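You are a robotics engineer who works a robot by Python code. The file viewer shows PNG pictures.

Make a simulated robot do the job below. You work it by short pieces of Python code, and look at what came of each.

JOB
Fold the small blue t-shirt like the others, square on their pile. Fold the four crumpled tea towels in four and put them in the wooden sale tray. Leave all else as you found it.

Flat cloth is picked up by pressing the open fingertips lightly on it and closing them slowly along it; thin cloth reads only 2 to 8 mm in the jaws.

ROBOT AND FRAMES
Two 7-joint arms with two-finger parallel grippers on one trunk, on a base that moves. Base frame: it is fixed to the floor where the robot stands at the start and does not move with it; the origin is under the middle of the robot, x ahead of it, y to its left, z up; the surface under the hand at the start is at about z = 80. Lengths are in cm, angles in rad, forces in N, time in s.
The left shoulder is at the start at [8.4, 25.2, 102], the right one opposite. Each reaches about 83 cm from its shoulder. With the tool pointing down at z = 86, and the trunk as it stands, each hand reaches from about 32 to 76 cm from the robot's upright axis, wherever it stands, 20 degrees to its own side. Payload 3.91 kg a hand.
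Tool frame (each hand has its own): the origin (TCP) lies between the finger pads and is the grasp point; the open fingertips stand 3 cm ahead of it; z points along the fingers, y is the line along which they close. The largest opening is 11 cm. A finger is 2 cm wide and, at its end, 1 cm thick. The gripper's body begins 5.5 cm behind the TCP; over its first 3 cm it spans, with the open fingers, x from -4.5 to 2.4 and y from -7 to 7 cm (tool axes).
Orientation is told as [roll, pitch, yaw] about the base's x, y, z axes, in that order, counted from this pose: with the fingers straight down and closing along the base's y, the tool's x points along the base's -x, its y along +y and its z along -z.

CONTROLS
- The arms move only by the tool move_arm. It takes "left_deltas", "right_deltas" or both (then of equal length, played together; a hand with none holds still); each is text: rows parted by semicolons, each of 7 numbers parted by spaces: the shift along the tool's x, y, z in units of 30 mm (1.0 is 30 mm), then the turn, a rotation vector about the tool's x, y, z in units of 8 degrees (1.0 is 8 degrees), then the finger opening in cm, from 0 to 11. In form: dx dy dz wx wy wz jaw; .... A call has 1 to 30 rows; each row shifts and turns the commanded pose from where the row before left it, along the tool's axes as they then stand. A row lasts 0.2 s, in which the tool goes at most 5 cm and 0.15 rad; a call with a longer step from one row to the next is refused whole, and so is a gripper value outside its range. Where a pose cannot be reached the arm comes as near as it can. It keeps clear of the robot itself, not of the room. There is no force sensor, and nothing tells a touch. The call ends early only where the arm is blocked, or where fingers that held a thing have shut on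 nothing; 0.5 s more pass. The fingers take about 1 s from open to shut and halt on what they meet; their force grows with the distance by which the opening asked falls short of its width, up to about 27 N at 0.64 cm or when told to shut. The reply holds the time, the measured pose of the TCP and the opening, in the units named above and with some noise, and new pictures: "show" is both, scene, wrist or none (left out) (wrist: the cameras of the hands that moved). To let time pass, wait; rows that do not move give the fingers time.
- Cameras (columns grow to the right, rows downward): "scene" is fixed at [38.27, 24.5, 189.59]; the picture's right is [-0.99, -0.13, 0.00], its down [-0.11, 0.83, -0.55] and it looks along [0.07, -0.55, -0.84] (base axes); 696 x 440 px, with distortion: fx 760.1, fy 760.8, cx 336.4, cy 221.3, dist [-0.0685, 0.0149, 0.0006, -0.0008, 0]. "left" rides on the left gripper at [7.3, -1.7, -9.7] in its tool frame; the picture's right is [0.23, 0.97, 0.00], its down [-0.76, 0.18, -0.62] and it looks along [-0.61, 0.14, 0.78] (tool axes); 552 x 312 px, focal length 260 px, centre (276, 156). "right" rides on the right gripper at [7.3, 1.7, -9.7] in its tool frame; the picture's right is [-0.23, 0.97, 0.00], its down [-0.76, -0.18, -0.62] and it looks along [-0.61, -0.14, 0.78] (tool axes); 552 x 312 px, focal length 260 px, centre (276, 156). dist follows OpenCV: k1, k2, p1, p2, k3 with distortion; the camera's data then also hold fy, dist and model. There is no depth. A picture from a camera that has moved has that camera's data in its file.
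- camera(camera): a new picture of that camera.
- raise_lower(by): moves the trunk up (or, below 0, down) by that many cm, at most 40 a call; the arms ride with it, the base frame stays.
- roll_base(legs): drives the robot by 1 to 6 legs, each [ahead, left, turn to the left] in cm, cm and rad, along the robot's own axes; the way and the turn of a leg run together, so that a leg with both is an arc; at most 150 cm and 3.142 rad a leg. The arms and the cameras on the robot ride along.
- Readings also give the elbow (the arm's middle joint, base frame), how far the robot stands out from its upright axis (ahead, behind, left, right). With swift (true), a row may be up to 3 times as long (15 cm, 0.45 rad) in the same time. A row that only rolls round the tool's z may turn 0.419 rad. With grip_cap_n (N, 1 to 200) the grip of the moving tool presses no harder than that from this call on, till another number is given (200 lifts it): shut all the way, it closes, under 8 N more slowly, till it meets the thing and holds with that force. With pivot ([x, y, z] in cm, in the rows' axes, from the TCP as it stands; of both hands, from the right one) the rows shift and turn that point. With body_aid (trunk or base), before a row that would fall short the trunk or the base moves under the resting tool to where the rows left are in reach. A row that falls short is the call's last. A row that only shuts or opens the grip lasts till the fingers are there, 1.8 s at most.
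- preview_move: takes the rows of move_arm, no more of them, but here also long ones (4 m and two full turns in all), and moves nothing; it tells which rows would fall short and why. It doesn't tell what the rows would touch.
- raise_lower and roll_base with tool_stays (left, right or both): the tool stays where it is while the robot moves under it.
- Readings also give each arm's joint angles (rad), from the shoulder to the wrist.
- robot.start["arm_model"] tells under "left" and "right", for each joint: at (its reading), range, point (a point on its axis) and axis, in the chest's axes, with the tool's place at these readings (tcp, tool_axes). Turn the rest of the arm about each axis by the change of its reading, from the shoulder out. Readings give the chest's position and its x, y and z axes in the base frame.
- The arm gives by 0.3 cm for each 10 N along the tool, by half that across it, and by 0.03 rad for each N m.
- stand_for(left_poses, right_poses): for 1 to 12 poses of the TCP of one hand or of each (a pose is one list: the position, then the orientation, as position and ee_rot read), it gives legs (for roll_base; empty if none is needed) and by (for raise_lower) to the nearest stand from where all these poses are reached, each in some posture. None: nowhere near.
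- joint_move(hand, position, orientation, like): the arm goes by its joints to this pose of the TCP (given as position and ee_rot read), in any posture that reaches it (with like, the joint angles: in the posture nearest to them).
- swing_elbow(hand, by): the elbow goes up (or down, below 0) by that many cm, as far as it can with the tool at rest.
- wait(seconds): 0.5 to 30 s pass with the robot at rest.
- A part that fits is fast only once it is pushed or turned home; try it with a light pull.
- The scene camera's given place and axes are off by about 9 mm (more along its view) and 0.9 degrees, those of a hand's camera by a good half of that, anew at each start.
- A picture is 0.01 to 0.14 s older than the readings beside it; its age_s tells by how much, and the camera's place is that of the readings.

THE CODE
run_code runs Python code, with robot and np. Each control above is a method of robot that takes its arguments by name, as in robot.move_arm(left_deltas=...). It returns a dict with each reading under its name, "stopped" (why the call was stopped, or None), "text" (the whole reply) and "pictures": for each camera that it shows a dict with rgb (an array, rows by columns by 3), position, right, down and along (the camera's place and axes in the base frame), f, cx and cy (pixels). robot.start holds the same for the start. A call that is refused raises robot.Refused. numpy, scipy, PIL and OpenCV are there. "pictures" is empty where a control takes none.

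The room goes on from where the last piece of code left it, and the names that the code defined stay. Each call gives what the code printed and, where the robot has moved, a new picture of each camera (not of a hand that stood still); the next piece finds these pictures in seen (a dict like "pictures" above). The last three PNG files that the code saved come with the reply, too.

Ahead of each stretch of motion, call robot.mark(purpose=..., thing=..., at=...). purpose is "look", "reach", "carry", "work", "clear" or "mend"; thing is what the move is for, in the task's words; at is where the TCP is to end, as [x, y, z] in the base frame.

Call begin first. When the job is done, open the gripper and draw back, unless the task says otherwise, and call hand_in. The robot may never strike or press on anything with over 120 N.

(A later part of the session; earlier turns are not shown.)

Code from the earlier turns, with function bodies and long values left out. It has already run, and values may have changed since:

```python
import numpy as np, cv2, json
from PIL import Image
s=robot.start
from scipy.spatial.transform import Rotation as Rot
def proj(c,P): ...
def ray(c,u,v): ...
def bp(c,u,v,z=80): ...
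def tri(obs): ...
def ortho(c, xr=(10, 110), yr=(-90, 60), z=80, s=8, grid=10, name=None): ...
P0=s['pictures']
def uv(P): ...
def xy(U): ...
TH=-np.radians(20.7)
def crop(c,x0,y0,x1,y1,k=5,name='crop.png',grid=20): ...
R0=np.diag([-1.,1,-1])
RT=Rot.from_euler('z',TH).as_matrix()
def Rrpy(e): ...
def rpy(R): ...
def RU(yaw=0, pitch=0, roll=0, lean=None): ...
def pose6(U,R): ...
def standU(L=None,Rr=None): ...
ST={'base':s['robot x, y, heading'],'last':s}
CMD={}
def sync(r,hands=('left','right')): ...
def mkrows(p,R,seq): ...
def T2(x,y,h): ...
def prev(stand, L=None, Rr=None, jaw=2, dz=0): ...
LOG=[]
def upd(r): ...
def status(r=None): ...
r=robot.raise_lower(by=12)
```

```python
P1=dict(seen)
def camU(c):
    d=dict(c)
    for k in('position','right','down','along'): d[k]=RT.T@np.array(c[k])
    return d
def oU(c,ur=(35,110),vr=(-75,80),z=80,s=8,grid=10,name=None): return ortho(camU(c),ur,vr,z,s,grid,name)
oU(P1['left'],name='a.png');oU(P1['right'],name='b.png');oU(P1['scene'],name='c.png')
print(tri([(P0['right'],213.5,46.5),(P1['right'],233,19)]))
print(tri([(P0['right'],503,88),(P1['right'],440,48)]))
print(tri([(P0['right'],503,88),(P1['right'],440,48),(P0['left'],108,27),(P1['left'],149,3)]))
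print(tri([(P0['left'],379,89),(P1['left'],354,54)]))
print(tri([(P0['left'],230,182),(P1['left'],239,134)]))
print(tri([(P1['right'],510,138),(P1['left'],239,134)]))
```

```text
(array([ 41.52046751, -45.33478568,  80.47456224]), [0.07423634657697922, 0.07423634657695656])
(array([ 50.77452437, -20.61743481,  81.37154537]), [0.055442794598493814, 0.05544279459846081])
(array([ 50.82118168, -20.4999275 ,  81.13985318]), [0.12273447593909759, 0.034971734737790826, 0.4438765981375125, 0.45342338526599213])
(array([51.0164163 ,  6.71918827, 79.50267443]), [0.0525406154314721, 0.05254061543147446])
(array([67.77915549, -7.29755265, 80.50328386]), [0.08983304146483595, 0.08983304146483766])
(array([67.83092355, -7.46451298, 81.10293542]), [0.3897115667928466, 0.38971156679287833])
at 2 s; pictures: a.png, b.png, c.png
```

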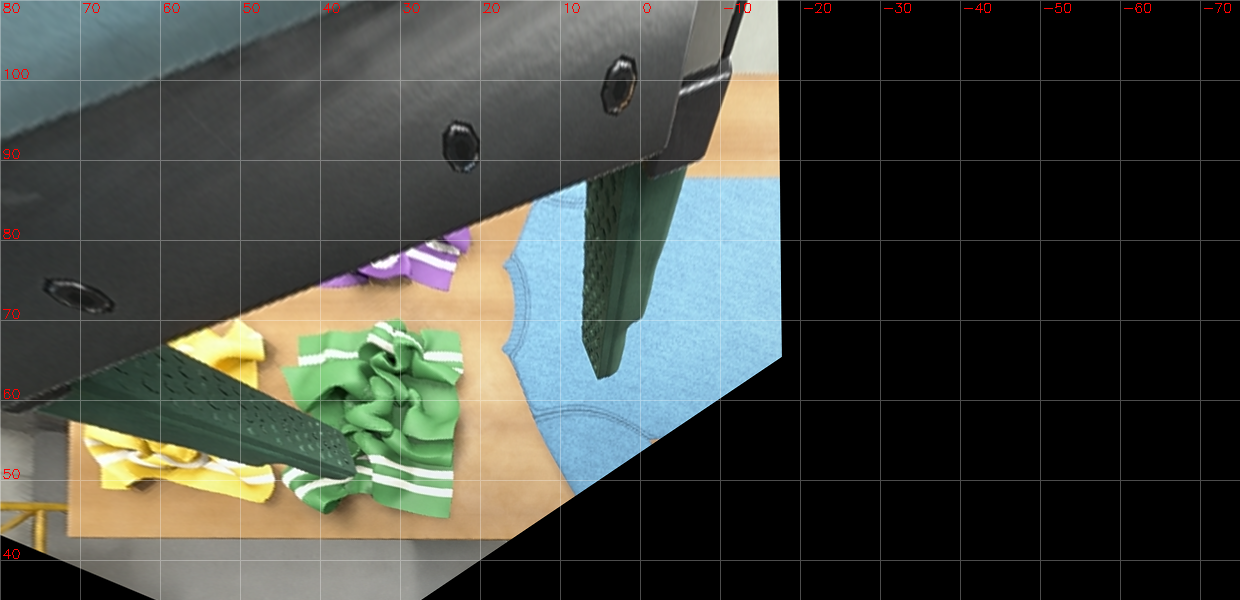

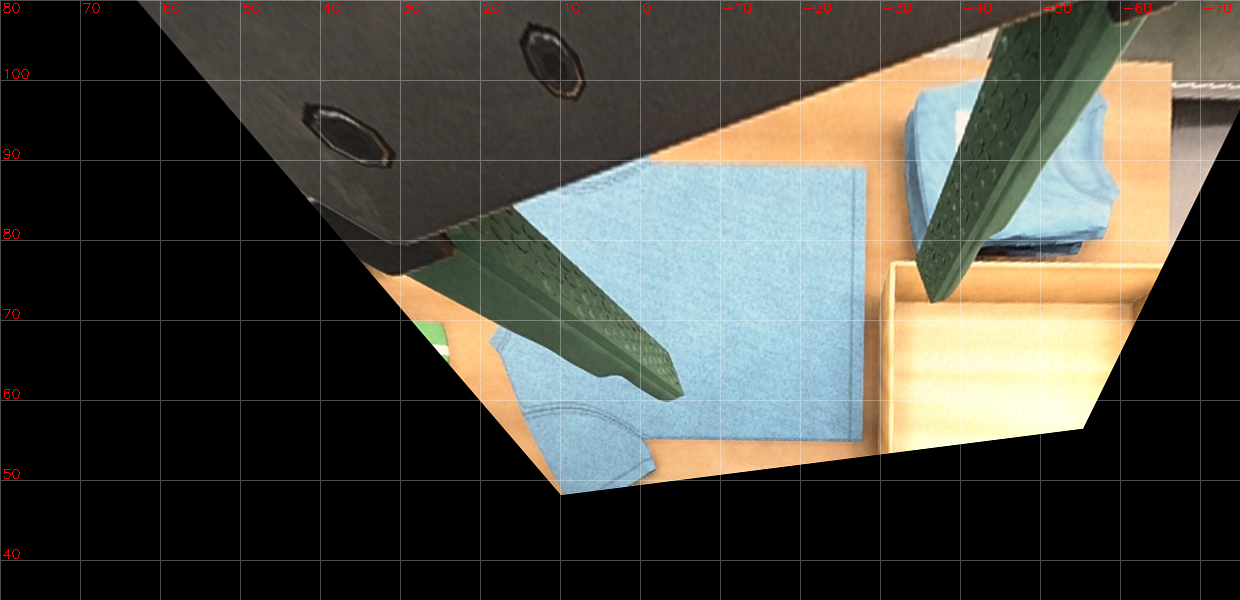

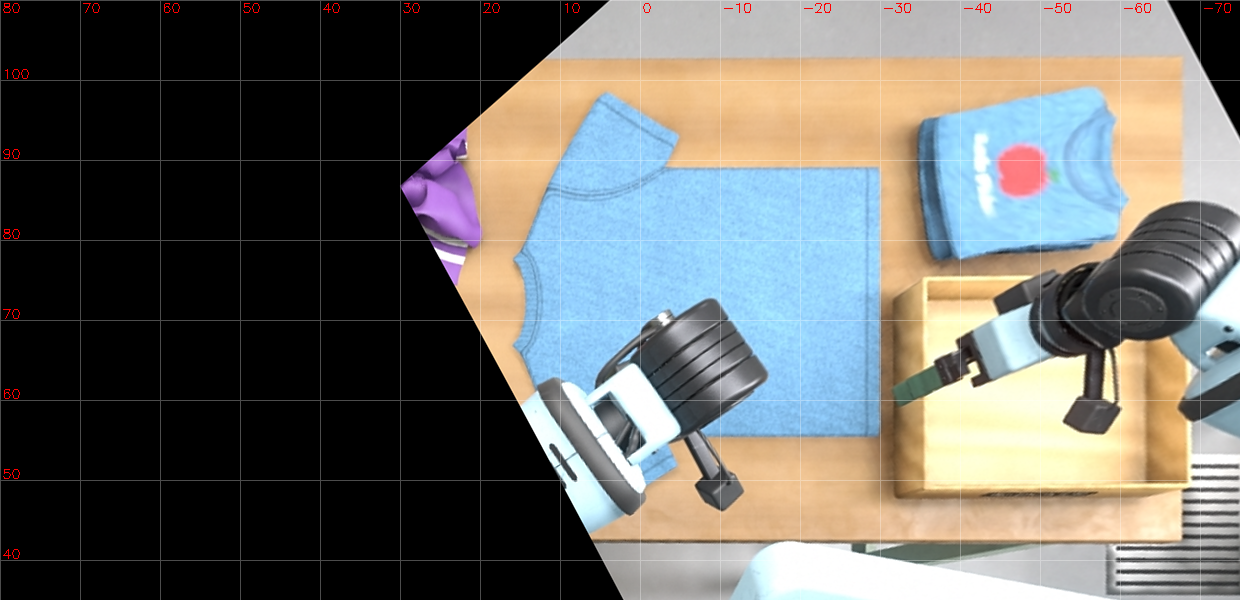

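```python
AM=s['arm_model']
def fk(h,q):
    m=AM[h];R=np.eye(3);t=np.zeros(3);ax=[];pt=[]
    for i in range(7):
        a=np.array(m['axis'][i]);a=a/np.linalg.norm(a);p=np.array(m['point'][i])
        ax.append(R@a);pt.append(R@p+t)
        th=q[i]-m['at'][i];K=np.array([[0,-a[2],a[1]],[a[2],0,-a[0]],[-a[1],a[0],0]])
        Ri=np.eye(3)+np.sin(th)*K+(1-np.cos(th))*K@K
        t=R@(p-Ri@p)+t;R=R@Ri
    return R@np.array(m['tcp'])+t,R@TA[h],np.array(ax),np.array(pt)
TA={}
for h in AM:
    A=np.array(AM[h]['tool_axes']).T;U_,_,V_=np.linalg.svd(A);TA[h]=U_@V_
def chest(r=None):
    r=r or ST['last'];return np.array(r['chest position']),np.array(r['chest axes']).T
for h in AM:
    cp,cR=chest();p,R,ax,pt=fk(h,r[h+'_joint angles']);print(cR@p+cp,r[h+'_position'],rpy(cR@R),(pt@cR.T+cp).round(1))
def ik(h,p,R,q0,it=60,k0=0.3,qref=None):
    lo,hi=np.array(AM[h]['range']).T;q=np.array(q0,float);mid=(lo+hi)/2
    for i in range(it):
        P,Q,ax,pt=fk(h,q)
        e=np.r_[(p-P)/30,Rot.from_matrix(R@Q.T).as_rotvec()]
        J=np.vstack([np.cross(ax,P-pt).T/30,ax.T])
        w=np.ones(7)
        g=-(2*(q-mid)/(hi-lo))**5*k0*(1 if i<it-10 else 0)
        for _ in range(3):
            Jw=J*w;Ji=Jw.T@np.linalg.inv(Jw@Jw.T+1e-3*np.eye(6))
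            dq=w*(Ji@e+(np.eye(7)-Ji@Jw)@(g*w))
            bad=((q+dq>hi)|(q+dq<lo))&(w>0)
            if not bad.any():break
            w[bad]=0
        n=np.abs(dq).max()
        if n>.3:dq*=.3/n
        q=np.clip(q+dq,lo,hi)
    P,Q,ax,pt=fk(h,q)
    return q,np.linalg.norm(P-p),Rot.from_matrix(R@Q.T).magnitude(),pt
def chestAt(stand):
    cp,cR=chest();M=np.eye(4)
    if stand is not None:
        b=xy(stand[:2]);M=T2(b[0],b[1],TH+np.radians(stand[2]))@np.linalg.inv(T2(*ST['base']))
    return M[:3,:3]@cp+M[:3,3],M[:3,:3]@cR
def ikU(h,U,R,q0,stand=None,**k):
    cp,cR=chestAt(stand);q,e,a,pt=ik(h,cR.T@(xy(U)-cp),cR.T@R,q0,**k)
    return q,e,a,np.array([uv(x) for x in pt@cR.T+cp])
for h,S in(('left',[([50,4,92],RU(0,-15)),([50,4,83],RU(0,-15)),([63,4,96],RU(0,0)),([75.5,4,84],RU(0,40))]),('right',[([57,-24,92],RU(0,-15)),([57,-24,83],RU(0,-15)),([63,-24,89],RU(0,0)),([68.5,-24,84],RU(0,40))])):
  for u0 in(18,22,26):
    q=r[h+'_joint angles']
    for U,R in S:
        q,e,a,pt=ikU(h,U,R,q,(u0,-10,0));print(h,u0,q.round(2),round(e,1),round(a,2),pt[3].round())
for u0 in (18,22,26):
  for p0,p1 in ((0,35),(-15,40)):
    print(u0,p0,p1,prev((u0,-10,0),[([50,4,92],RU(0,p0)),([50,4,83],RU(0,p0)),([63,4,96],RU(0,0)),([75.5,4,84],RU(0,p1))],[([57,-24,92],RU(0,p0)),([57,-24,83],RU(0,p0)),([63,-24,89],RU(0,0)),([68.5,-24,84],RU(0,p1))]))
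```

```text
[ 49.30799882  -5.2003613  108.21399713] [49.32, -5.17, 108.23] [0.00149817 0.00375929 0.00241065] [[  6.4  18.2 113.6]
 [  6.4  25.2 113.6]
 [ 16.4  24.8 113.5]
 [ 39.6  21.2 114.6]
 [ 44.7  13.1 118.4]
 [ 49.4  -5.2 127.2]
 [ 49.4  -5.2 121.7]]
[ 43.73956559 -40.37802385 106.15074443] [43.74, -40.34, 106.15] [-9.00908747e-05  3.97185428e-03 -5.81697672e-03] [[  6.4 -18.2 113.6]
 [  6.4 -25.2 113.6]
 [  8.4 -33.7 118.6]
 [ 15.9 -52.7 130. ]
 [ 25.9 -50.3 129.4]
 [ 43.8 -40.4 125.2]
 [ 43.8 -40.4 119.7]]
left 18 [ 2.21  0.09 -2.    1.31  1.89 -1.48  1.16] 21.8 0.46 [ 57.  15. 118.]
left 18 [ 1.89  0.12 -1.97  1.31  1.54 -1.37  1.26] 20.3 0.42 [ 57.  16. 107.]
left 18 [ 2.12  0.65 -1.63  1.96  1.63 -1.54  1.31] 0.0 0.0 [ 52.  33. 116.]
left 18 [ 1.84  0.05 -1.71  0.46  1.89 -1.93  0.44] 2.1 0.04 [ 57.  14. 107.]
left 22 [ 2.23 -0.03 -2.06  1.31  1.96 -1.48  1.25] 24.3 0.5 [ 61.  11. 119.]
left 22 [ 1.88  0.   -2.05  1.31  1.58 -1.38  1.38] 22.6 0.47 [ 61.  12. 107.]
left 22 [ 2.13  0.69 -1.63  2.11  1.63 -1.53  1.42] 0.0 0.0 [ 55.  34. 116.]
left 22 [ 1.83  0.13 -1.69  0.64  1.91 -1.93  0.54] 0.0 0.0 [ 60.  16. 106.]
left 26 [ 2.25 -0.18 -2.11  1.31  2.02 -1.48  1.37] 26.6 0.55 [ 64.   7. 119.]
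left 26 [ 1.86 -0.14 -2.13  1.31  1.59 -1.4   1.55] 24.6 0.52 [ 64.   8. 106.]
left 26 [ 2.23  0.27 -1.85  1.31  2.   -1.64  0.99] 15.6 0.31 [ 64.  21. 119.]
left 26 [ 1.85  0.29 -1.73  1.02  1.99 -1.82  0.74] 0.0 0.0 [ 64.  22. 107.]
right 18 [-0.74  2.53  1.07  2.34  1.31 -1.2   1.75] 0.0 0.0 [ 51. -52. 122.]
right 18 [-0.99  2.56  1.    2.26  1.03 -1.18  1.83] 0.0 0.0 [ 53. -51. 115.]
right 18 [-0.92  2.56  1.17  1.94  1.61 -1.24  1.32] 0.0 0.0 [ 53. -51. 118.]
right 18 [-0.92  2.56  0.93  1.62  2.26 -1.22  0.77] 7.9 0.28 [ 53. -52. 117.]
right 22 [-1.15  2.55  1.54  1.91  1.48 -1.55  1.32] 11.2 0.24 [ 57. -51. 112.]
right 22 [-1.02  2.57  1.    2.38  0.96 -1.25  1.95] 0.0 0.0 [ 57. -51. 115.]
right 22 [-0.82  2.56  1.06  2.09  1.61 -1.15  1.44] 0.0 0.0 [ 56. -51. 120.]
right 22 [-0.82  2.56  0.87  1.69  2.32 -1.3   0.78] 8.5 0.18 [ 56. -52. 120.]
right 26 [-1.15  2.55  1.61  1.91  1.57 -1.65  1.36] 14.0 0.32 [ 61. -51. 112.]
right 26 [-1.15  2.55  1.16  1.91  1.38 -1.16  1.36] 13.0 0.26 [ 61. -52. 111.]
right 26 [-0.8   2.55  1.05  2.23  1.56 -1.14  1.57] 0.0 0.0 [ 60. -52. 121.]
right 26 [-0.91  2.55  0.95  1.74  2.26 -1.33  0.87] 6.2 0.13 [ 61. -52. 118.]
18 0 35 left hand would fall short: row 4 (row 4: the arm is stretched; short by 0.6 cm and 0.017 rad; the last pose is in reach with the trunk moved by -5.0 cm; with body_aid the robot looks for a place from which the rows are in reach)
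right hand would fall short: row 4 (row 4: joint 1, 2 at its end (1 is at the shoulder); short by 5.6 cm and 0.454 rad; another posture of the arm reaches the last pose; with body_aid the robot looks for a place from which the rows are in reach)
18 -15 40 left hand would fall short: row 1, 2, 4 (row 1: joint 4 at its end (1 is at the shoulder); short by 1.7 cm and 0.017 rad; the last pose is in reach with the trunk moved by -10.0 cm; with body_aid the robot looks for a place from which the rows are in reach)
right hand would fall short: row 4 (row 4: joint 1, 2 at its end (1 is at the shoulder); short by 5.8 cm and 0.541 rad; another posture of the arm reaches the last pose; with body_aid the robot looks for a place from which the rows are in reach)
22 0 35 left hand would fall short: row 1 (row 1: joint 4 at its end (1 is at the shoulder); short by 1.0 cm and 0.0 rad; another posture of the arm reaches the last pose; with body_aid the robot looks for a place from which the rows are in reach)
right hand would fall short: row 4 (row 4: joint 1, 2 at its end (1 is at the shoulder); short by 4.2 cm and 0.332 rad; another posture of the arm reaches the last pose; with body_aid the robot looks for a place from which the rows are in reach)
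22 -15 40 left hand would fall short: row 1, 2 (row 1: joint 4 at its end (1 is at the shoulder); short by 5.3 cm and 0.035 rad; another posture of the arm reaches the last pose; with body_aid the robot looks for a place from which the rows are in reach)
right hand would fall short: row 4 (row 4: joint 1, 2 at its end (1 is at the shoulder); short by 4.4 cm and 0.419 rad; another posture of the arm reaches the last pose; with body_aid the robot looks for a place from which the rows are in reach)
26 0 35 left hand would fall short: row 1, 2, 3 (row 1: joint 4 at its end (1 is at the shoulder); short by 5.0 cm and 0.0 rad; another posture of the arm reaches the last pose; with body_aid the robot looks for a place from which the rows are in reach)
right hand would fall short: row 4 (row 4: joint 1, 2 at its end (1 is at the shoulder); short by 2.8 cm and 0.227 rad; another posture of the arm reaches the last pose; with body_aid the robot looks for a place from which the rows are in reach)
26 -15 40 left hand would fall short: row 1, 2, 3 (row 1: joint 4 at its end (1 is at the shoulder); short by 8.5 cm and 0.07 rad; another posture of the arm reaches the last pose; with body_aid the robot looks for a place from which the rows are in reach)
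right hand would fall short: row 1, 2, 4 (row 1: joint 4 at its end (1 is at the shoulder); short by 9.2 cm and 0.087 rad; another posture of the arm reaches the last pose; with body_aid the robot looks for a place from which the rows are in reach)
at 2 s; pictures: scene
```

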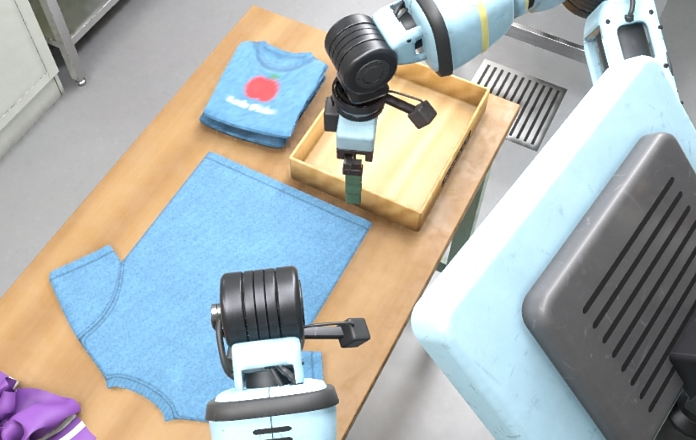

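```python
from scipy.optimize import least_squares
def ik(h,p,R,q0,wreg=0.01,wlim=0.03):
    lo,hi=np.array(AM[h]['range']).T;mid=(lo+hi)/2;q0=np.clip(np.array(q0,float),lo+.01,hi-.01)
    def f(q):
        P,Q,ax,pt=fk(h,q)
        return np.r_[(P-p)/10,Rot.from_matrix(Q@R.T).as_rotvec()*2,wreg*(q-q0),wlim*(2*(q-mid)/(hi-lo))**3]
    q=least_squares(f,q0,bounds=(lo,hi),max_nfev=60).x
    P,Q,ax,pt=fk(h,q)
    return q,np.linalg.norm(P-p),Rot.from_matrix(R@Q.T).magnitude(),pt
rng=np.random.default_rng(0)
lo,hi=np.array(AM['right']['range']).T
for i in range(10):
    q0=rng.uniform(lo,hi);q0[0]=2;q0[1]=.7
    q,e,a,pt=ikU('right',[57,-24,90],RU(0,0),q0,(19,-10,0))
    if e<.3:print(q.round(2),round(e,1),round(a,2),pt[3].round())
for h,q1,S in(('left',[2.1,.65,-1.63,1.96,1.63,-1.54,1.31],[([50,4,92],RU(0,0)),([50,4,83],RU(0,0)),([63,4,96],RU(0,0)),([75.5,4,84],RU(0,35))]),('right',[2.1,.65,1.63,1.96,-1.63,-1.54,-1.31],[([57,-24,92],RU(0,0)),([57,-24,83],RU(0,0)),([63,-24,89],RU(0,0)),([68.5,-24,84],RU(0,35))])):
  for u0 in(19,22):
    q=q1
    for U,R in S:
        q,e,a,pt=ikU(h,U,R,q,(u0,-10,0));print(h,u0,q.round(2),round(e,1),round(a,2),pt[3].round())
```

```text
[ 2.01  0.69 -1.7   2.2  -1.67  1.47 -1.62] 0.0 0.0 [ 52. -54. 113.]
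[ 2.11  0.68 -1.8   2.2  -1.64  1.39 -1.62] 0.0 0.0 [ 53. -54. 115.]
[ 1.89  0.7  -1.56  2.2   1.42 -1.57  1.5 ] 0.0 0.0 [ 52. -54. 109.]
left 19 [ 2.07  0.72 -1.71  2.45  1.5  -1.48  1.73] 0.0 0.0 [ 52.  35. 114.]
left 19 [ 1.82  0.71 -1.79  2.37  1.19 -1.44  1.7 ] 0.0 0.0 [ 51.  34. 107.]
left 19 [ 2.14  0.66 -1.64  2.    1.63 -1.53  1.33] 0.0 0.0 [ 53.  33. 116.]
left 19 [ 1.83  0.01 -1.63  0.38  1.78 -1.92  0.4 ] 0.0 0.0 [ 57.  12. 106.]
left 22 [ 2.07  0.69 -1.72  2.51  1.5  -1.48  1.82] 0.4 0.02 [ 55.  34. 114.]
left 22 [ 1.8   0.7  -1.82  2.46  1.14 -1.47  1.8 ] 0.0 0.0 [ 54.  34. 106.]
left 22 [ 2.14  0.69 -1.64  2.11  1.63 -1.53  1.42] 0.0 0.0 [ 55.  34. 116.]
left 22 [ 1.87  0.21 -1.73  0.82  1.93 -1.81  0.62] 0.0 0.0 [ 61.  19. 107.]
right 19 [ 2.72 -0.4   2.57  2.16 -1.8  -1.18 -1.34] 10.9 0.47 [ 51. -24. 131.]
right 19 [ 2.42 -0.4   2.57  2.   -1.62 -1.14 -1.39] 10.5 0.46 [ 55. -24. 123.]
right 19 [ 2.52 -0.4   2.57  1.7  -1.95 -1.22 -0.93] 9.7 0.43 [ 54. -24. 126.]
right 19 [ 2.11 -0.4   2.57  0.84 -2.44 -1.67 -0.11] 2.3 0.1 [ 56. -24. 113.]
right 22 [ 2.77 -0.4   2.57  2.35 -1.7  -1.15 -1.54] 11.0 0.47 [ 53. -24. 133.]
right 22 [ 2.44 -0.4   2.57  2.18 -1.5  -1.15 -1.61] 10.8 0.47 [ 58. -24. 123.]
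right 22 [ 2.57 -0.4   2.57  1.92 -1.84 -1.19 -1.15] 10.4 0.45 [ 56. -24. 127.]
right 22 [ 2.12 -0.4   2.57  0.91 -2.42 -1.68 -0.16] 3.9 0.16 [ 59. -24. 114.]
at 2 s; pictures: none, as the robot has not moved
```

```python
def leg(u,v,hd=0):
    x,y,h=ST['base'];b=xy([u,v]);th=TH+np.radians(hd)-h
    d=Rot.from_euler('z',-h).as_matrix()[:2,:2]@(b-[x,y])
    if abs(th)>1e-4:
        V=np.array([[np.sin(th),-(1-np.cos(th))],[1-np.cos(th),np.sin(th)]])/th;d=np.linalg.solve(V,d)
    return [float(d[0]),float(d[1]),float(th)]
def drive(u,v,hd=0,**k):
    b0=ST['base']
    r=robot.roll_base(legs=[leg(u,v,hd)],**k);upd(r);sync(r);status();return r
robot.mark(purpose='reach',thing='small blue t-shirt',at=[float(a) for a in xy([69,-15,108])])
r=drive(20,-10,0);print(r['text'])
```

```text
t 4.3 stopped None base [ 19.4 -10.2] -0.4 chest [18.78, -18.17, 114.5] bow 26.9
  left [ 68.7  -15.79 108.3 ] ypr [-0.2  0.1  0.1] open 11.0 err [0. 0. 0.] 0.0 q [ 2.03 -0.04 -1.11  1.31  1.44 -2.01  1.32] elb [ 59.  11. 115.]
  right [ 62.8  -50.95 106.2 ] ypr [-0.7  0.1  0.1] open 11.0 err [0. 0. 0.] 0.0 q [ 0.09  2.13  0.39  1.91  2.06 -1.37  0.51] elb [ 35. -63. 130.]
clock: 4.3
left_position: [58.68, -39.05, 108.3]
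left_ee_rot: [0.002, 0.002, -0.365]
left_opening: 11.0
left_joint angles: [2.03, -0.038, -1.114, 1.314, 1.438, -2.011, 1.325]
left_elbow: [59.01, -10.89, 114.6]
right_position: [40.74, -69.86, 106.2]
right_ee_rot: [0.002, 0.002, -0.373]
right_opening: 11.0
right_joint angles: [0.093, 2.133, 0.394, 1.909, 2.056, -1.37, 0.511]
right_elbow: [10.3, -71.4, 130.02]
trunk travel left (down, up): [-39.9, 11.5]
robot x, y, heading: [14.54, -16.36, -0.368]
stands out: [54.0, 29.0, 31.0, 61.0]
chest position: [18.78, -18.17, 114.5]
chest axes: [[0.8323, -0.3208, -0.4521], [0.3598, 0.933, 0.0004], [0.4217, -0.163, 0.892]]
at 4 s; pictures: scene, right, left
```

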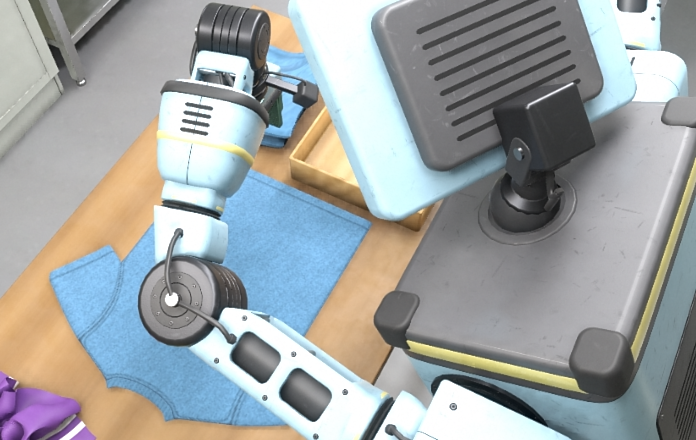

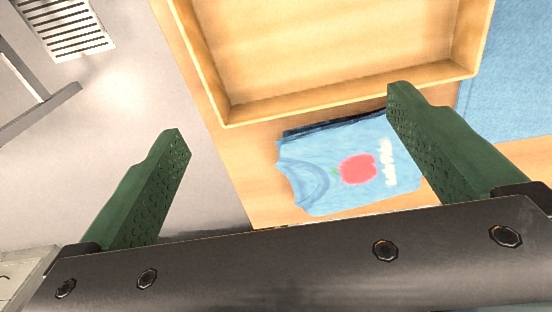

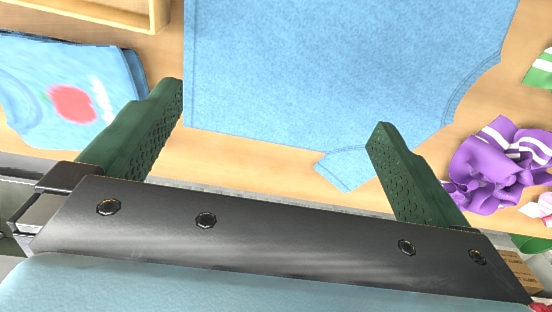

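```python
P2=dict(seen)
crop(P2['left'],0,0,552,240,3,'a.png');crop(P2['right'],140,0,552,240,4,'b.png');crop(P1['right'],0,0,552,250,3,'c.png')
```

```text
at 4 s; pictures: a.png, b.png, c.png
```

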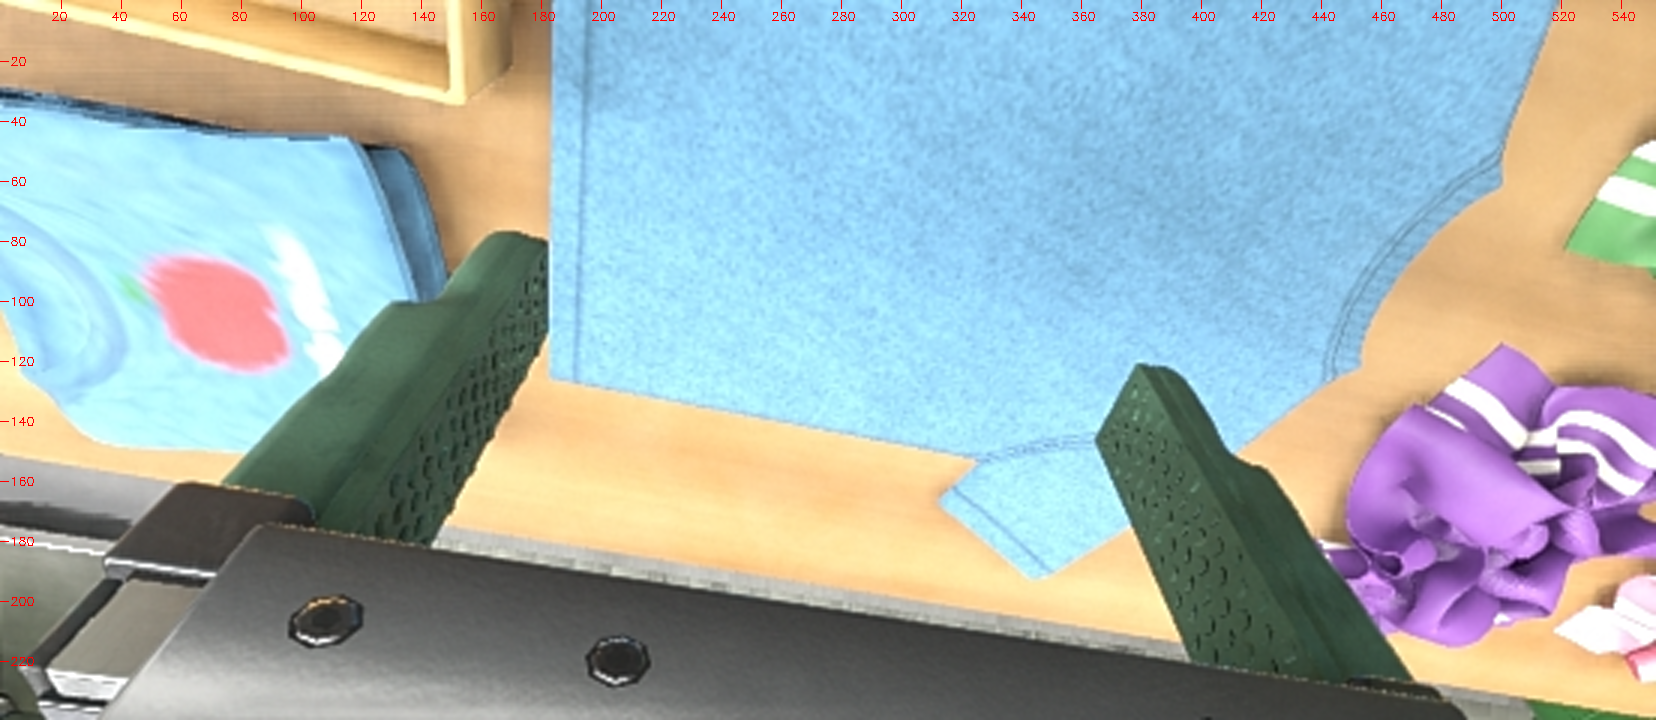

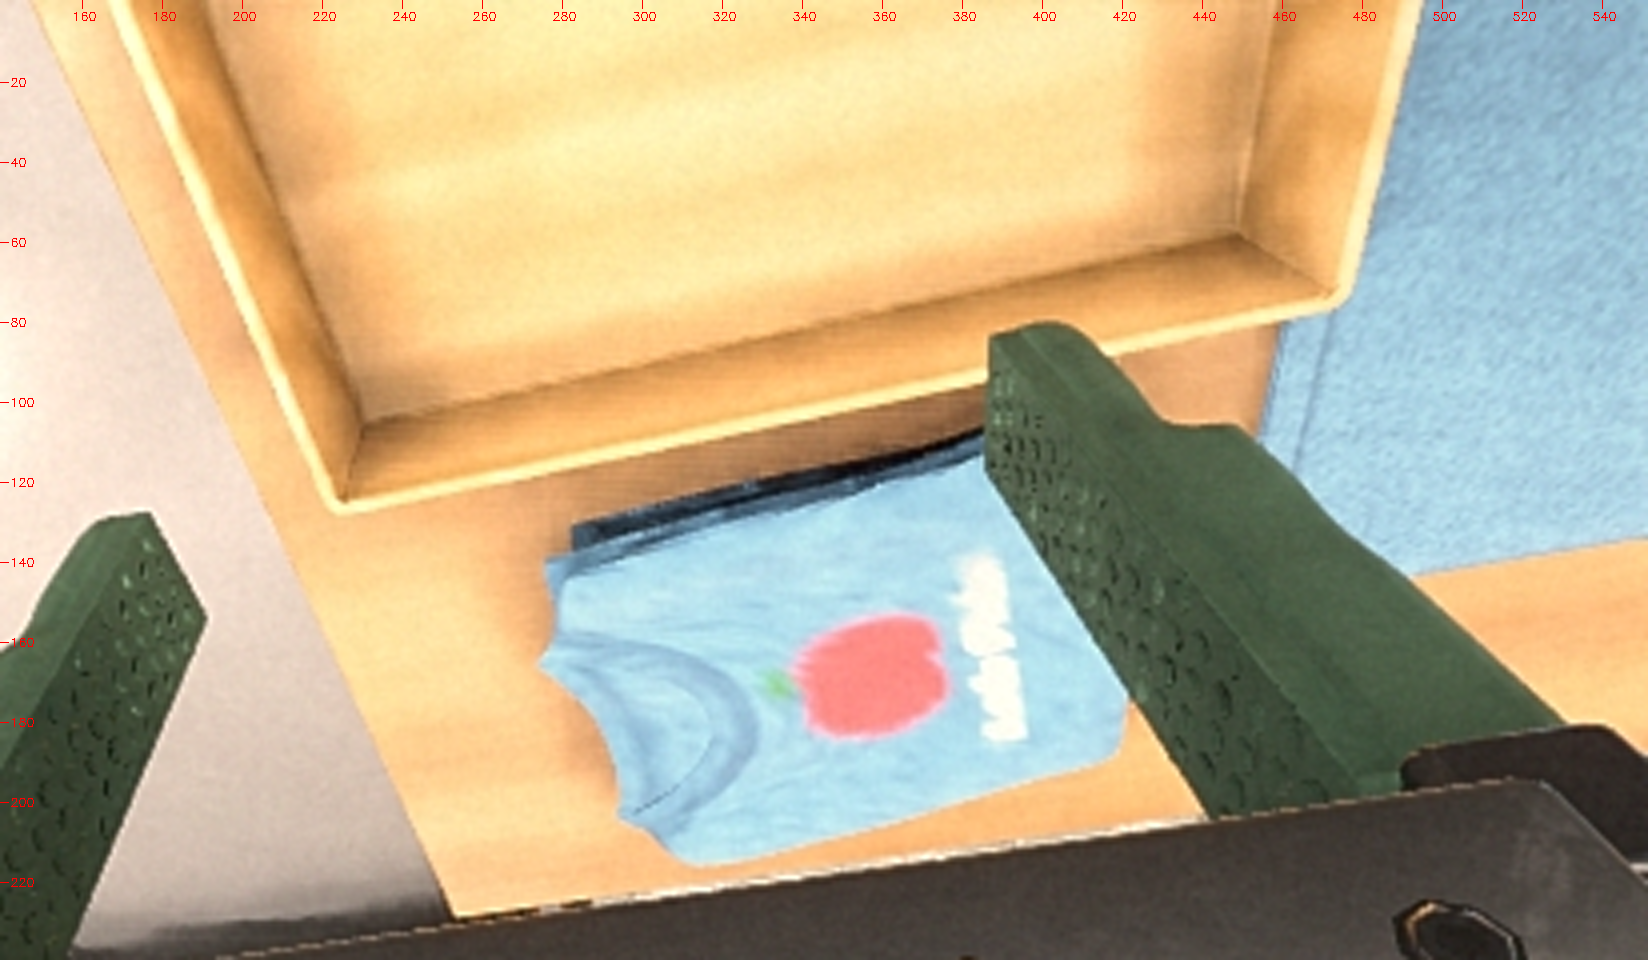

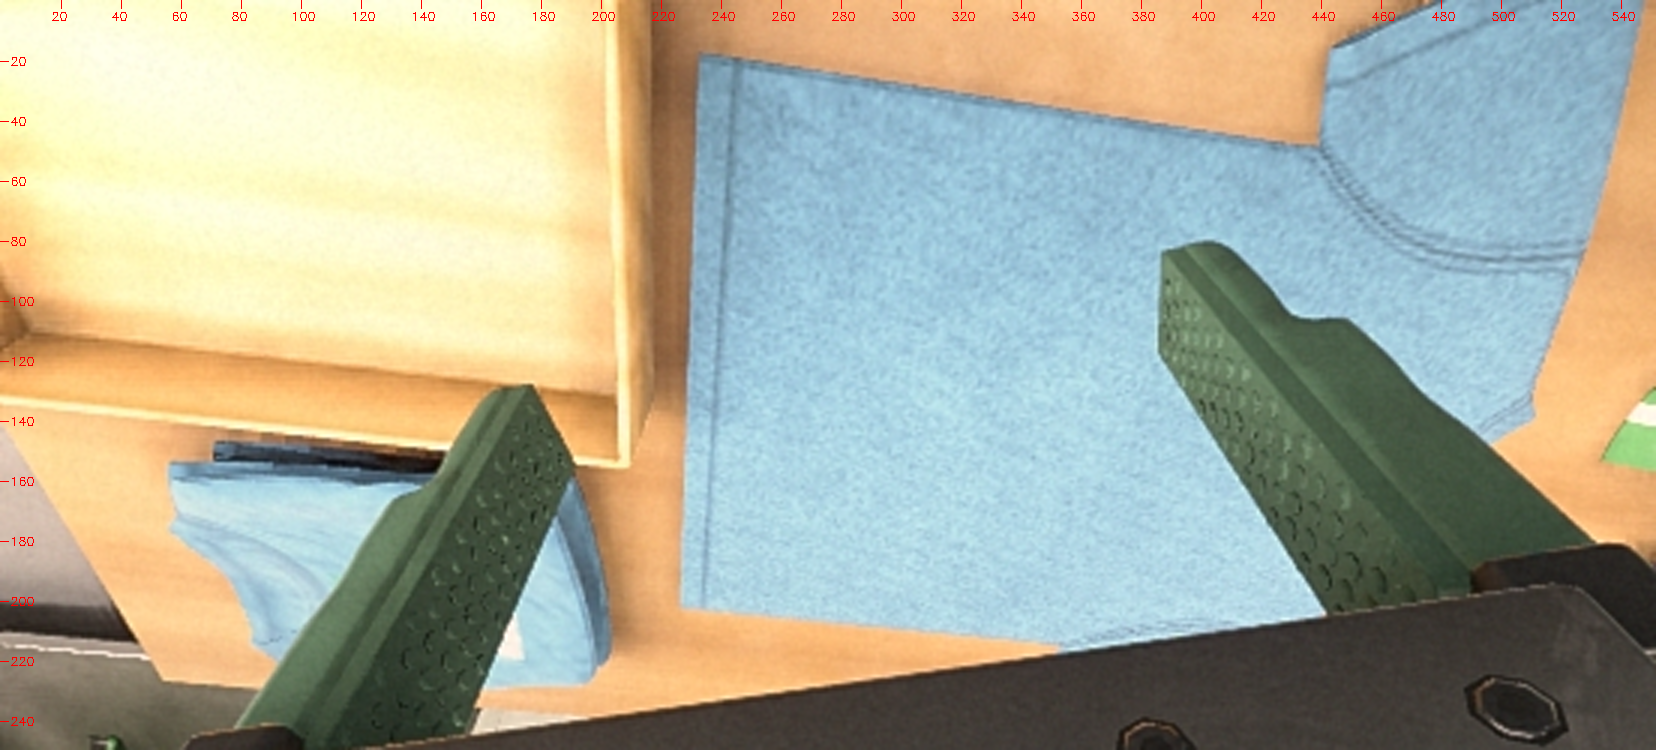

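```python
crop(P1['left'],0,0,552,240,3,'a.png');crop(P1['scene'],30,0,530,240,3,'b.png');crop(P1['scene'],0,220,400,440,4,'c.png')
```

```text
at 4 s; pictures: a.png, b.png, c.png
```

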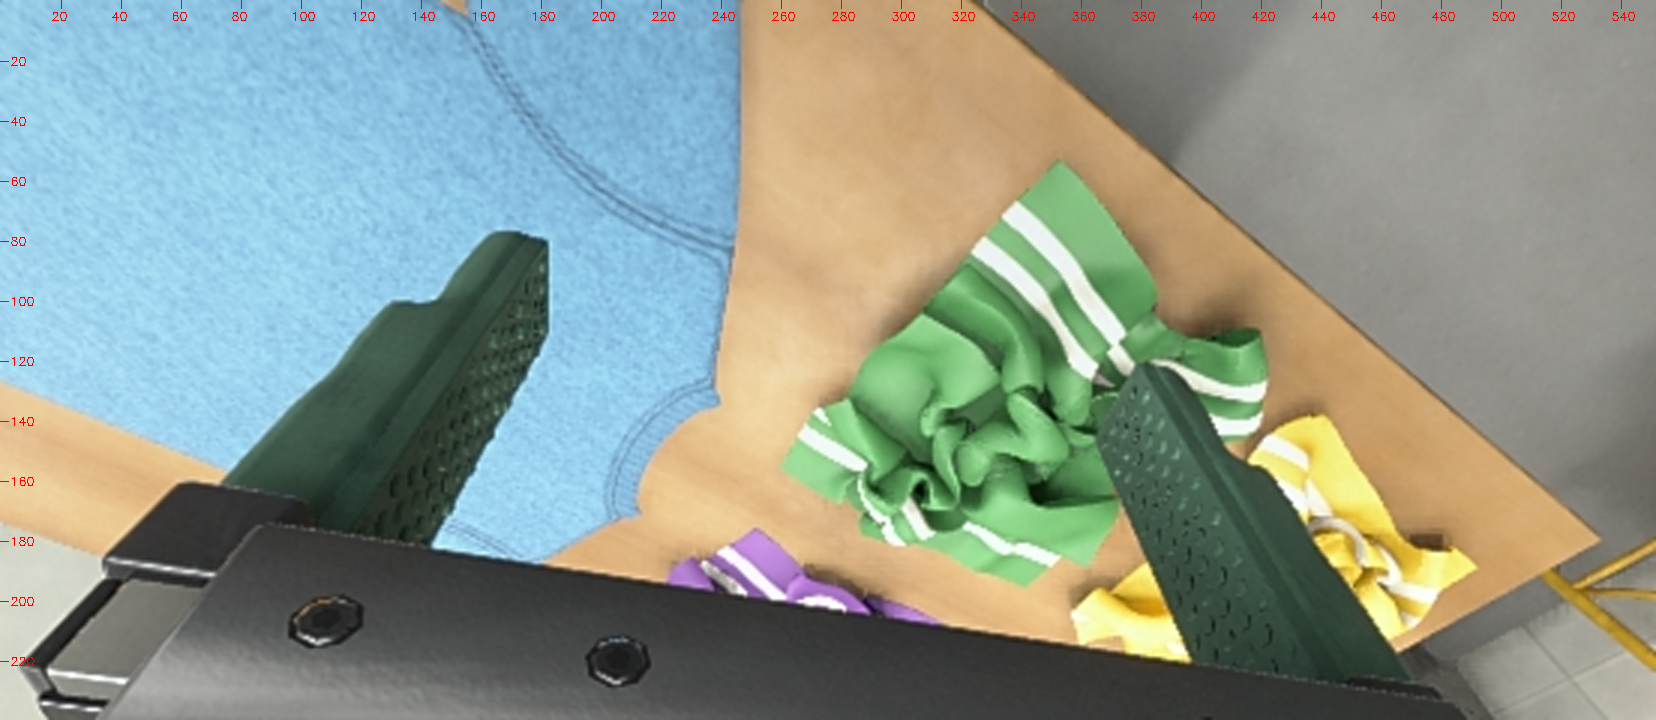

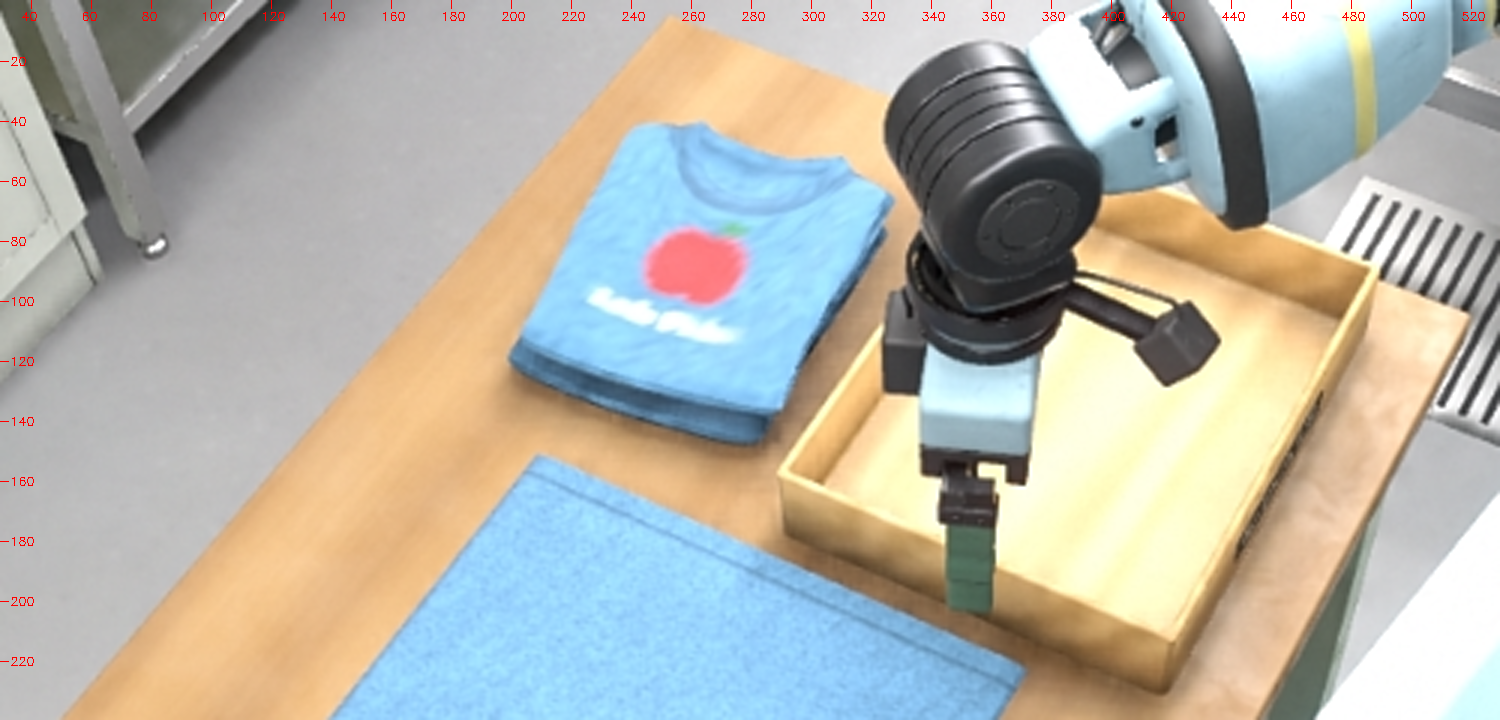

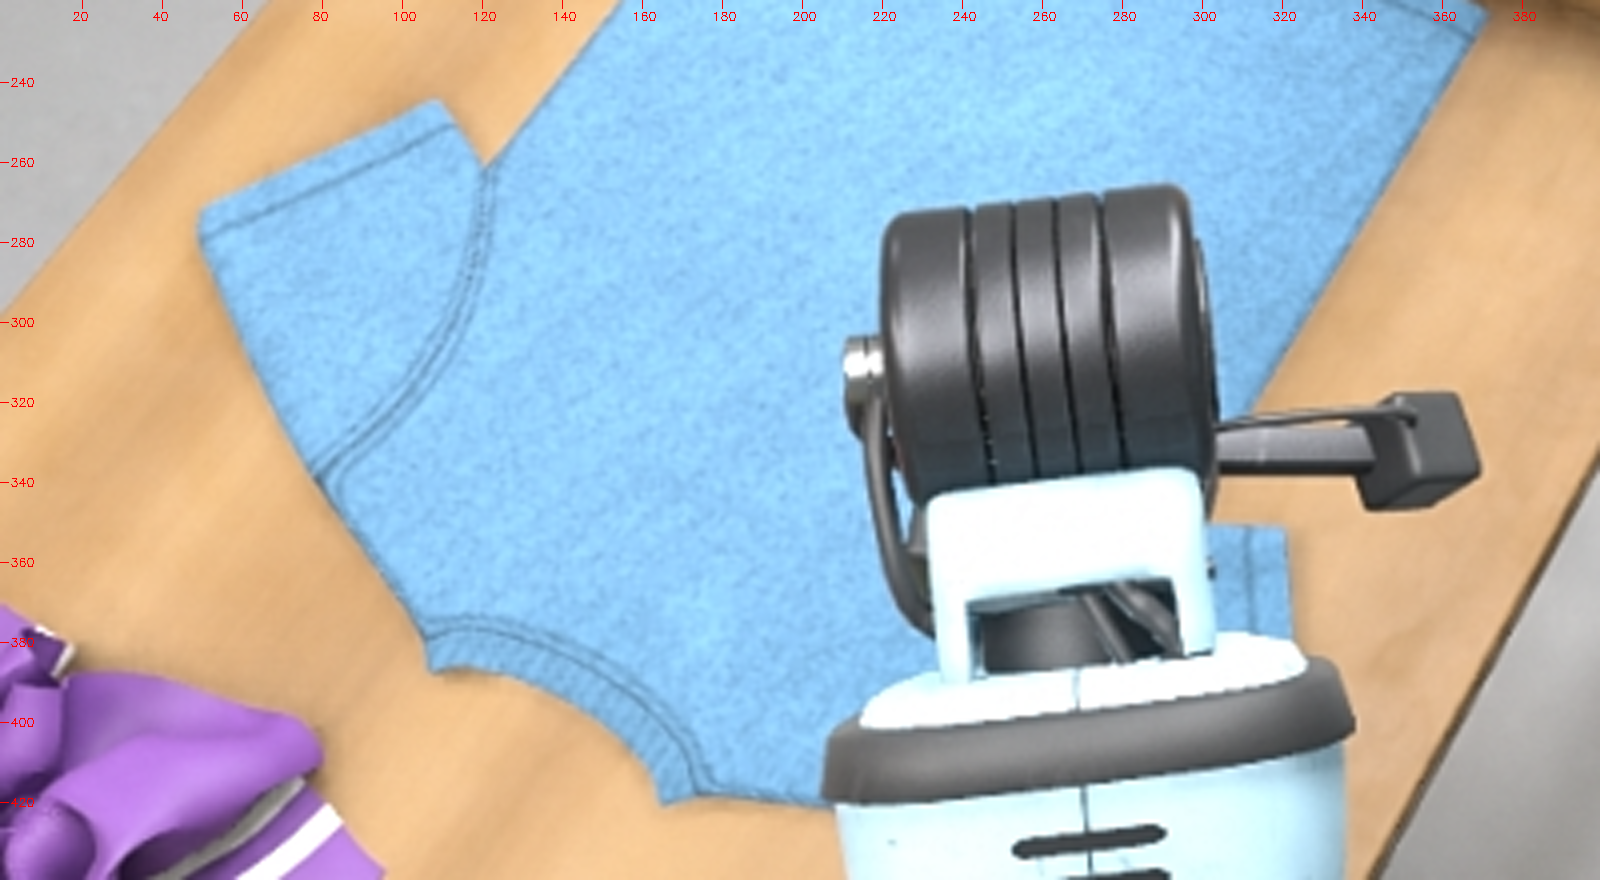

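```python
def cp_(x0,y0,k): return lambda X,Y:(x0+(X+.5)/k-.5,y0+(Y+.5)/k-.5)
OBS=[]
def add(cam,c,f,d):
    for n,p in d.items(): OBS.append((cam,c,n,f(*p)))
add('left',P2['left'],cp_(0,0,3),dict(trFL=(463,104),hemFar=(550,378),pitFar=(978,459),slvFarLo=(938,503),slvFarHi=(1037,579),neckFar=(1360,368),neckNear=(1502,185),gFR=(1562,250),pNR=(1502,343),leaf=(133,291),pileNL=(350,138),apple=(216,314)))
add('right',P2['right'],cp_(140,0,4),dict(trFL=(1343,305),trFR=(337,515),tabFR=(455,917),leaf=(777,685),apple=(872,677),pnkN=(538,662),pnkF=(618,818),pshN=(545,560),trInFL=(1240,233),trInFR=(362,428)))
add('right',P1['right'],cp_(0,0,3),dict(hemNear=(699,54),hemFar=(681,606),pitNear=(1320,146),slvNearLo=(1333,47),neckNear=(1535,418),gFR=(1601,461),trFL=(629,467),tabFR=(163,680),pshN=(169,462),pnkN=(170,528),pnkF=(252,644),trInFR=(29,333)))
add('left',P1['left'],cp_(0,0,3),dict(pitNear=(467,13),neckNear=(720,405),neckFar=(641,514),gFR=(781,467),gNR=(1060,158),pNR=(757,527),tabNL=(1601,539)))
add('scene',P1['scene'],cp_(30,0,3),dict(tabFR=(673,15),hemFar=(536,455),hemNear=(1027,668),trFL=(777,474),trNL=(1174,643),trNR=(1381,266),leaf=(733,229),apple=(695,267),pnkN=(845,157),pnkF=(702,123),pshN=(893,197),pileNL=(783,409),tabNR=(1470,315)))
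add('scene',P1['scene'],cp_(0,220,4),dict(slvFarLo=(439,98),slvFarHi=(198,211),pitFar=(486,167),neckFar=(431,672),neckNear=(661,806),slvNearLo=(1285,526),pNR=(386,873)))
add('right',P0['right'],cp_(0,0,1),dict(hemNear=(213.3,46),pitNear=(503,87.5)))
add('left',P0['left'],cp_(0,0,1),dict(gNR=(379,89),neckNear=(230,182)))
OBS=[o for o in OBS if not(o[0]=='scene' and o[2]=='pNR')]
def corr(c,x):
    B=np.array([c['right'],c['down'],c['along']]).T
    B2=B@Rot.from_rotvec(x[3:6]).as_matrix();d=dict(c);d['position']=np.array(c['position'])+B@x[:3]
    d['right'],d['down'],d['along']=B2.T;return d
def toolcam(h,c,r):
    R=Rrpy(r[h+'_ee_rot']);d=dict(c);d['position']=R.T@(c['position']-np.array(r[h+'_position']))
    for k in('right','down','along'):d[k]=R.T@c[k]
    return d
TC={h:toolcam(h,P0[h],s) for h in('left','right')}
f3=cp_(0,0,3)
FT={'left':[((1,-5.5,3),f3(548,241)),((-1,-5.5,3),f3(548,329)),((1,5.5,3),f3(1138,364)),((-1,5.5,3),f3(1095,438))],
 'right':[((1,-5.5,3),f3(531,385)),((-1,-5.5,3),f3(574,463)),((1,5.5,3),f3(1162,252)),((-1,5.5,3),f3(1159,352))]}
for h in FT:
    for P,p in FT[h]: print(h,proj(TC[h],np.array(P)).round(1),np.round(p,1))
def BA(verbose=True):
    global CAL,PTS
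    names=sorted({o[2] for o in OBS});init={}
    for n in names:
        ob=[(o[1],*o[3]) for o in OBS if o[2]==n]
        init[n]=tri(ob)[0] if len(ob)>1 else bp(*ob[0],z=80.5)
    cams=['scene','left','right']
    def f(x):
        C={k:x[6*i:6*i+6] for i,k in enumerate(cams)};P={n:x[20+3*i:23+3*i] for i,n in enumerate(names)};res=[]
        for cam,c,n,p in OBS: res+=list((proj(corr(c,C[cam]),P[n])-p)/(0.6 if cam=='scene' else 1.5))
        for h in FT:
            for Q,p in FT[h]: res+=list((proj(corr(TC[h],C[h]),np.array(Q,float))-p)/2.5)
        for k in cams:
            m=1 if k=='scene' else .55;res+=list(C[k][:3]/(.7*m))+list(C[k][3:]/(.012*m))
        for n in names:
            if n[:3] in('tab',):res.append((P[n][2]-x[18])/.05)
            if n[:3] in('hem','pit','slv','nec'):res.append((P[n][2]-x[18]-.4)/.15)
            if n in('trFL','trFR','trNL','trNR'):res.append((P[n][2]-x[19])/.05)
            res.append((P[n][2]-82)/30)
        return np.array(res)
    x=least_squares(f,np.r_[np.zeros(18),80,86,np.concatenate([init[n] for n in names])],loss='soft_l1').x
    CAL={k:x[6*i:6*i+6] for i,k in enumerate(cams)};PTS={n:uv(x[20+3*i:23+3*i]) for i,n in enumerate(names)}
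    if verbose:
        print({k:v.round(3) for k,v in CAL.items()},x[18:20],np.abs(f(x)).max())
        for n in names: print(n,PTS[n].round(1))
BA()
```

```text
left [175.9  79.8] [182.3  80. ]
left [176.2 113.6] [182.3 109.3]
left [375.2 122. ] [379. 121.]
left [360.3 149.4] [364.7 145.7]
right [179.  126.1] [176.7 128. ]
right [193.7 153. ] [191. 154.]
right [377.2  84.1] [387.   83.7]
right [377.  117.4] [386. 117.]
{'scene': array([-0.197,  0.345,  0.226, -0.009, -0.003,  0.008]), 'left': array([-0.257,  0.095, -0.433, -0.006, -0.   ,  0.003]), 'right': array([-0.119, -0.134,  0.924,  0.002, -0.001, -0.006])} [79.90881751 85.7066183 ] 2.4008923503896553
apple [ 85.9 -43.3  83.3]
gFR [68.9 22.7 80.3]
gNR [45.3 23.4 81.2]
hemFar [ 88.3 -27.9  80.3]
hemNear [ 55.1 -27.8  80.3]
leaf [ 85.4 -47.   83.3]
neckFar [77.4 17.1 80.3]
neckNear [66.8 17.3 80.3]
pNR [74.4 24.2 79.8]
pileNL [ 74.7 -34.7  84.9]
pitFar [88.6 -1.8 80.3]
pitNear [55.1 -1.5 80.3]
pnkF [ 92.4 -54.9  82.8]
pnkN [ 82.4 -56.3  82.9]
pshN [ 78.2 -55.1  82.3]
slvFarHi [98.   5.6 80.3]
slvFarLo [92.4 -3.5 80.3]
slvNearLo [51.6 -3.  80.4]
tabFR [101.6 -65.7  79.9]
tabNL [43.2 72.7 79.9]
tabNR [ 42.  -65.   79.9]
trFL [ 72.3 -29.9  85.7]
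trFR [ 72.2 -60.7  85.7]
trInFL [ 71.1 -31.   82. ]
trInFR [ 71.8 -60.4  80.7]
trNL [ 47.3 -29.8  85.7]
trNR [ 47.4 -60.9  85.7]
at 4 s; pictures: none, as the robot has not moved
```

```python
def C(name,P=None):
    P=P or seen
    return camU(corr(P[name],CAL[name]))
def O(c,ur,vr,z=80.3,s=14,grid=5,name=None): return ortho(c,ur,vr,z,s,grid,name)
a=[O(C(n,P),(70,102),(-62,-26),83,16) for n,P in(('scene',P1),('right',P2),('left',P2))]
Image.fromarray(np.hstack(a)).save('a.png')
O(C('scene',P1),(40,105),(-35,25),80.3,14,name='b.png');
```

```text
at 4 s; pictures: a.png, b.png
```

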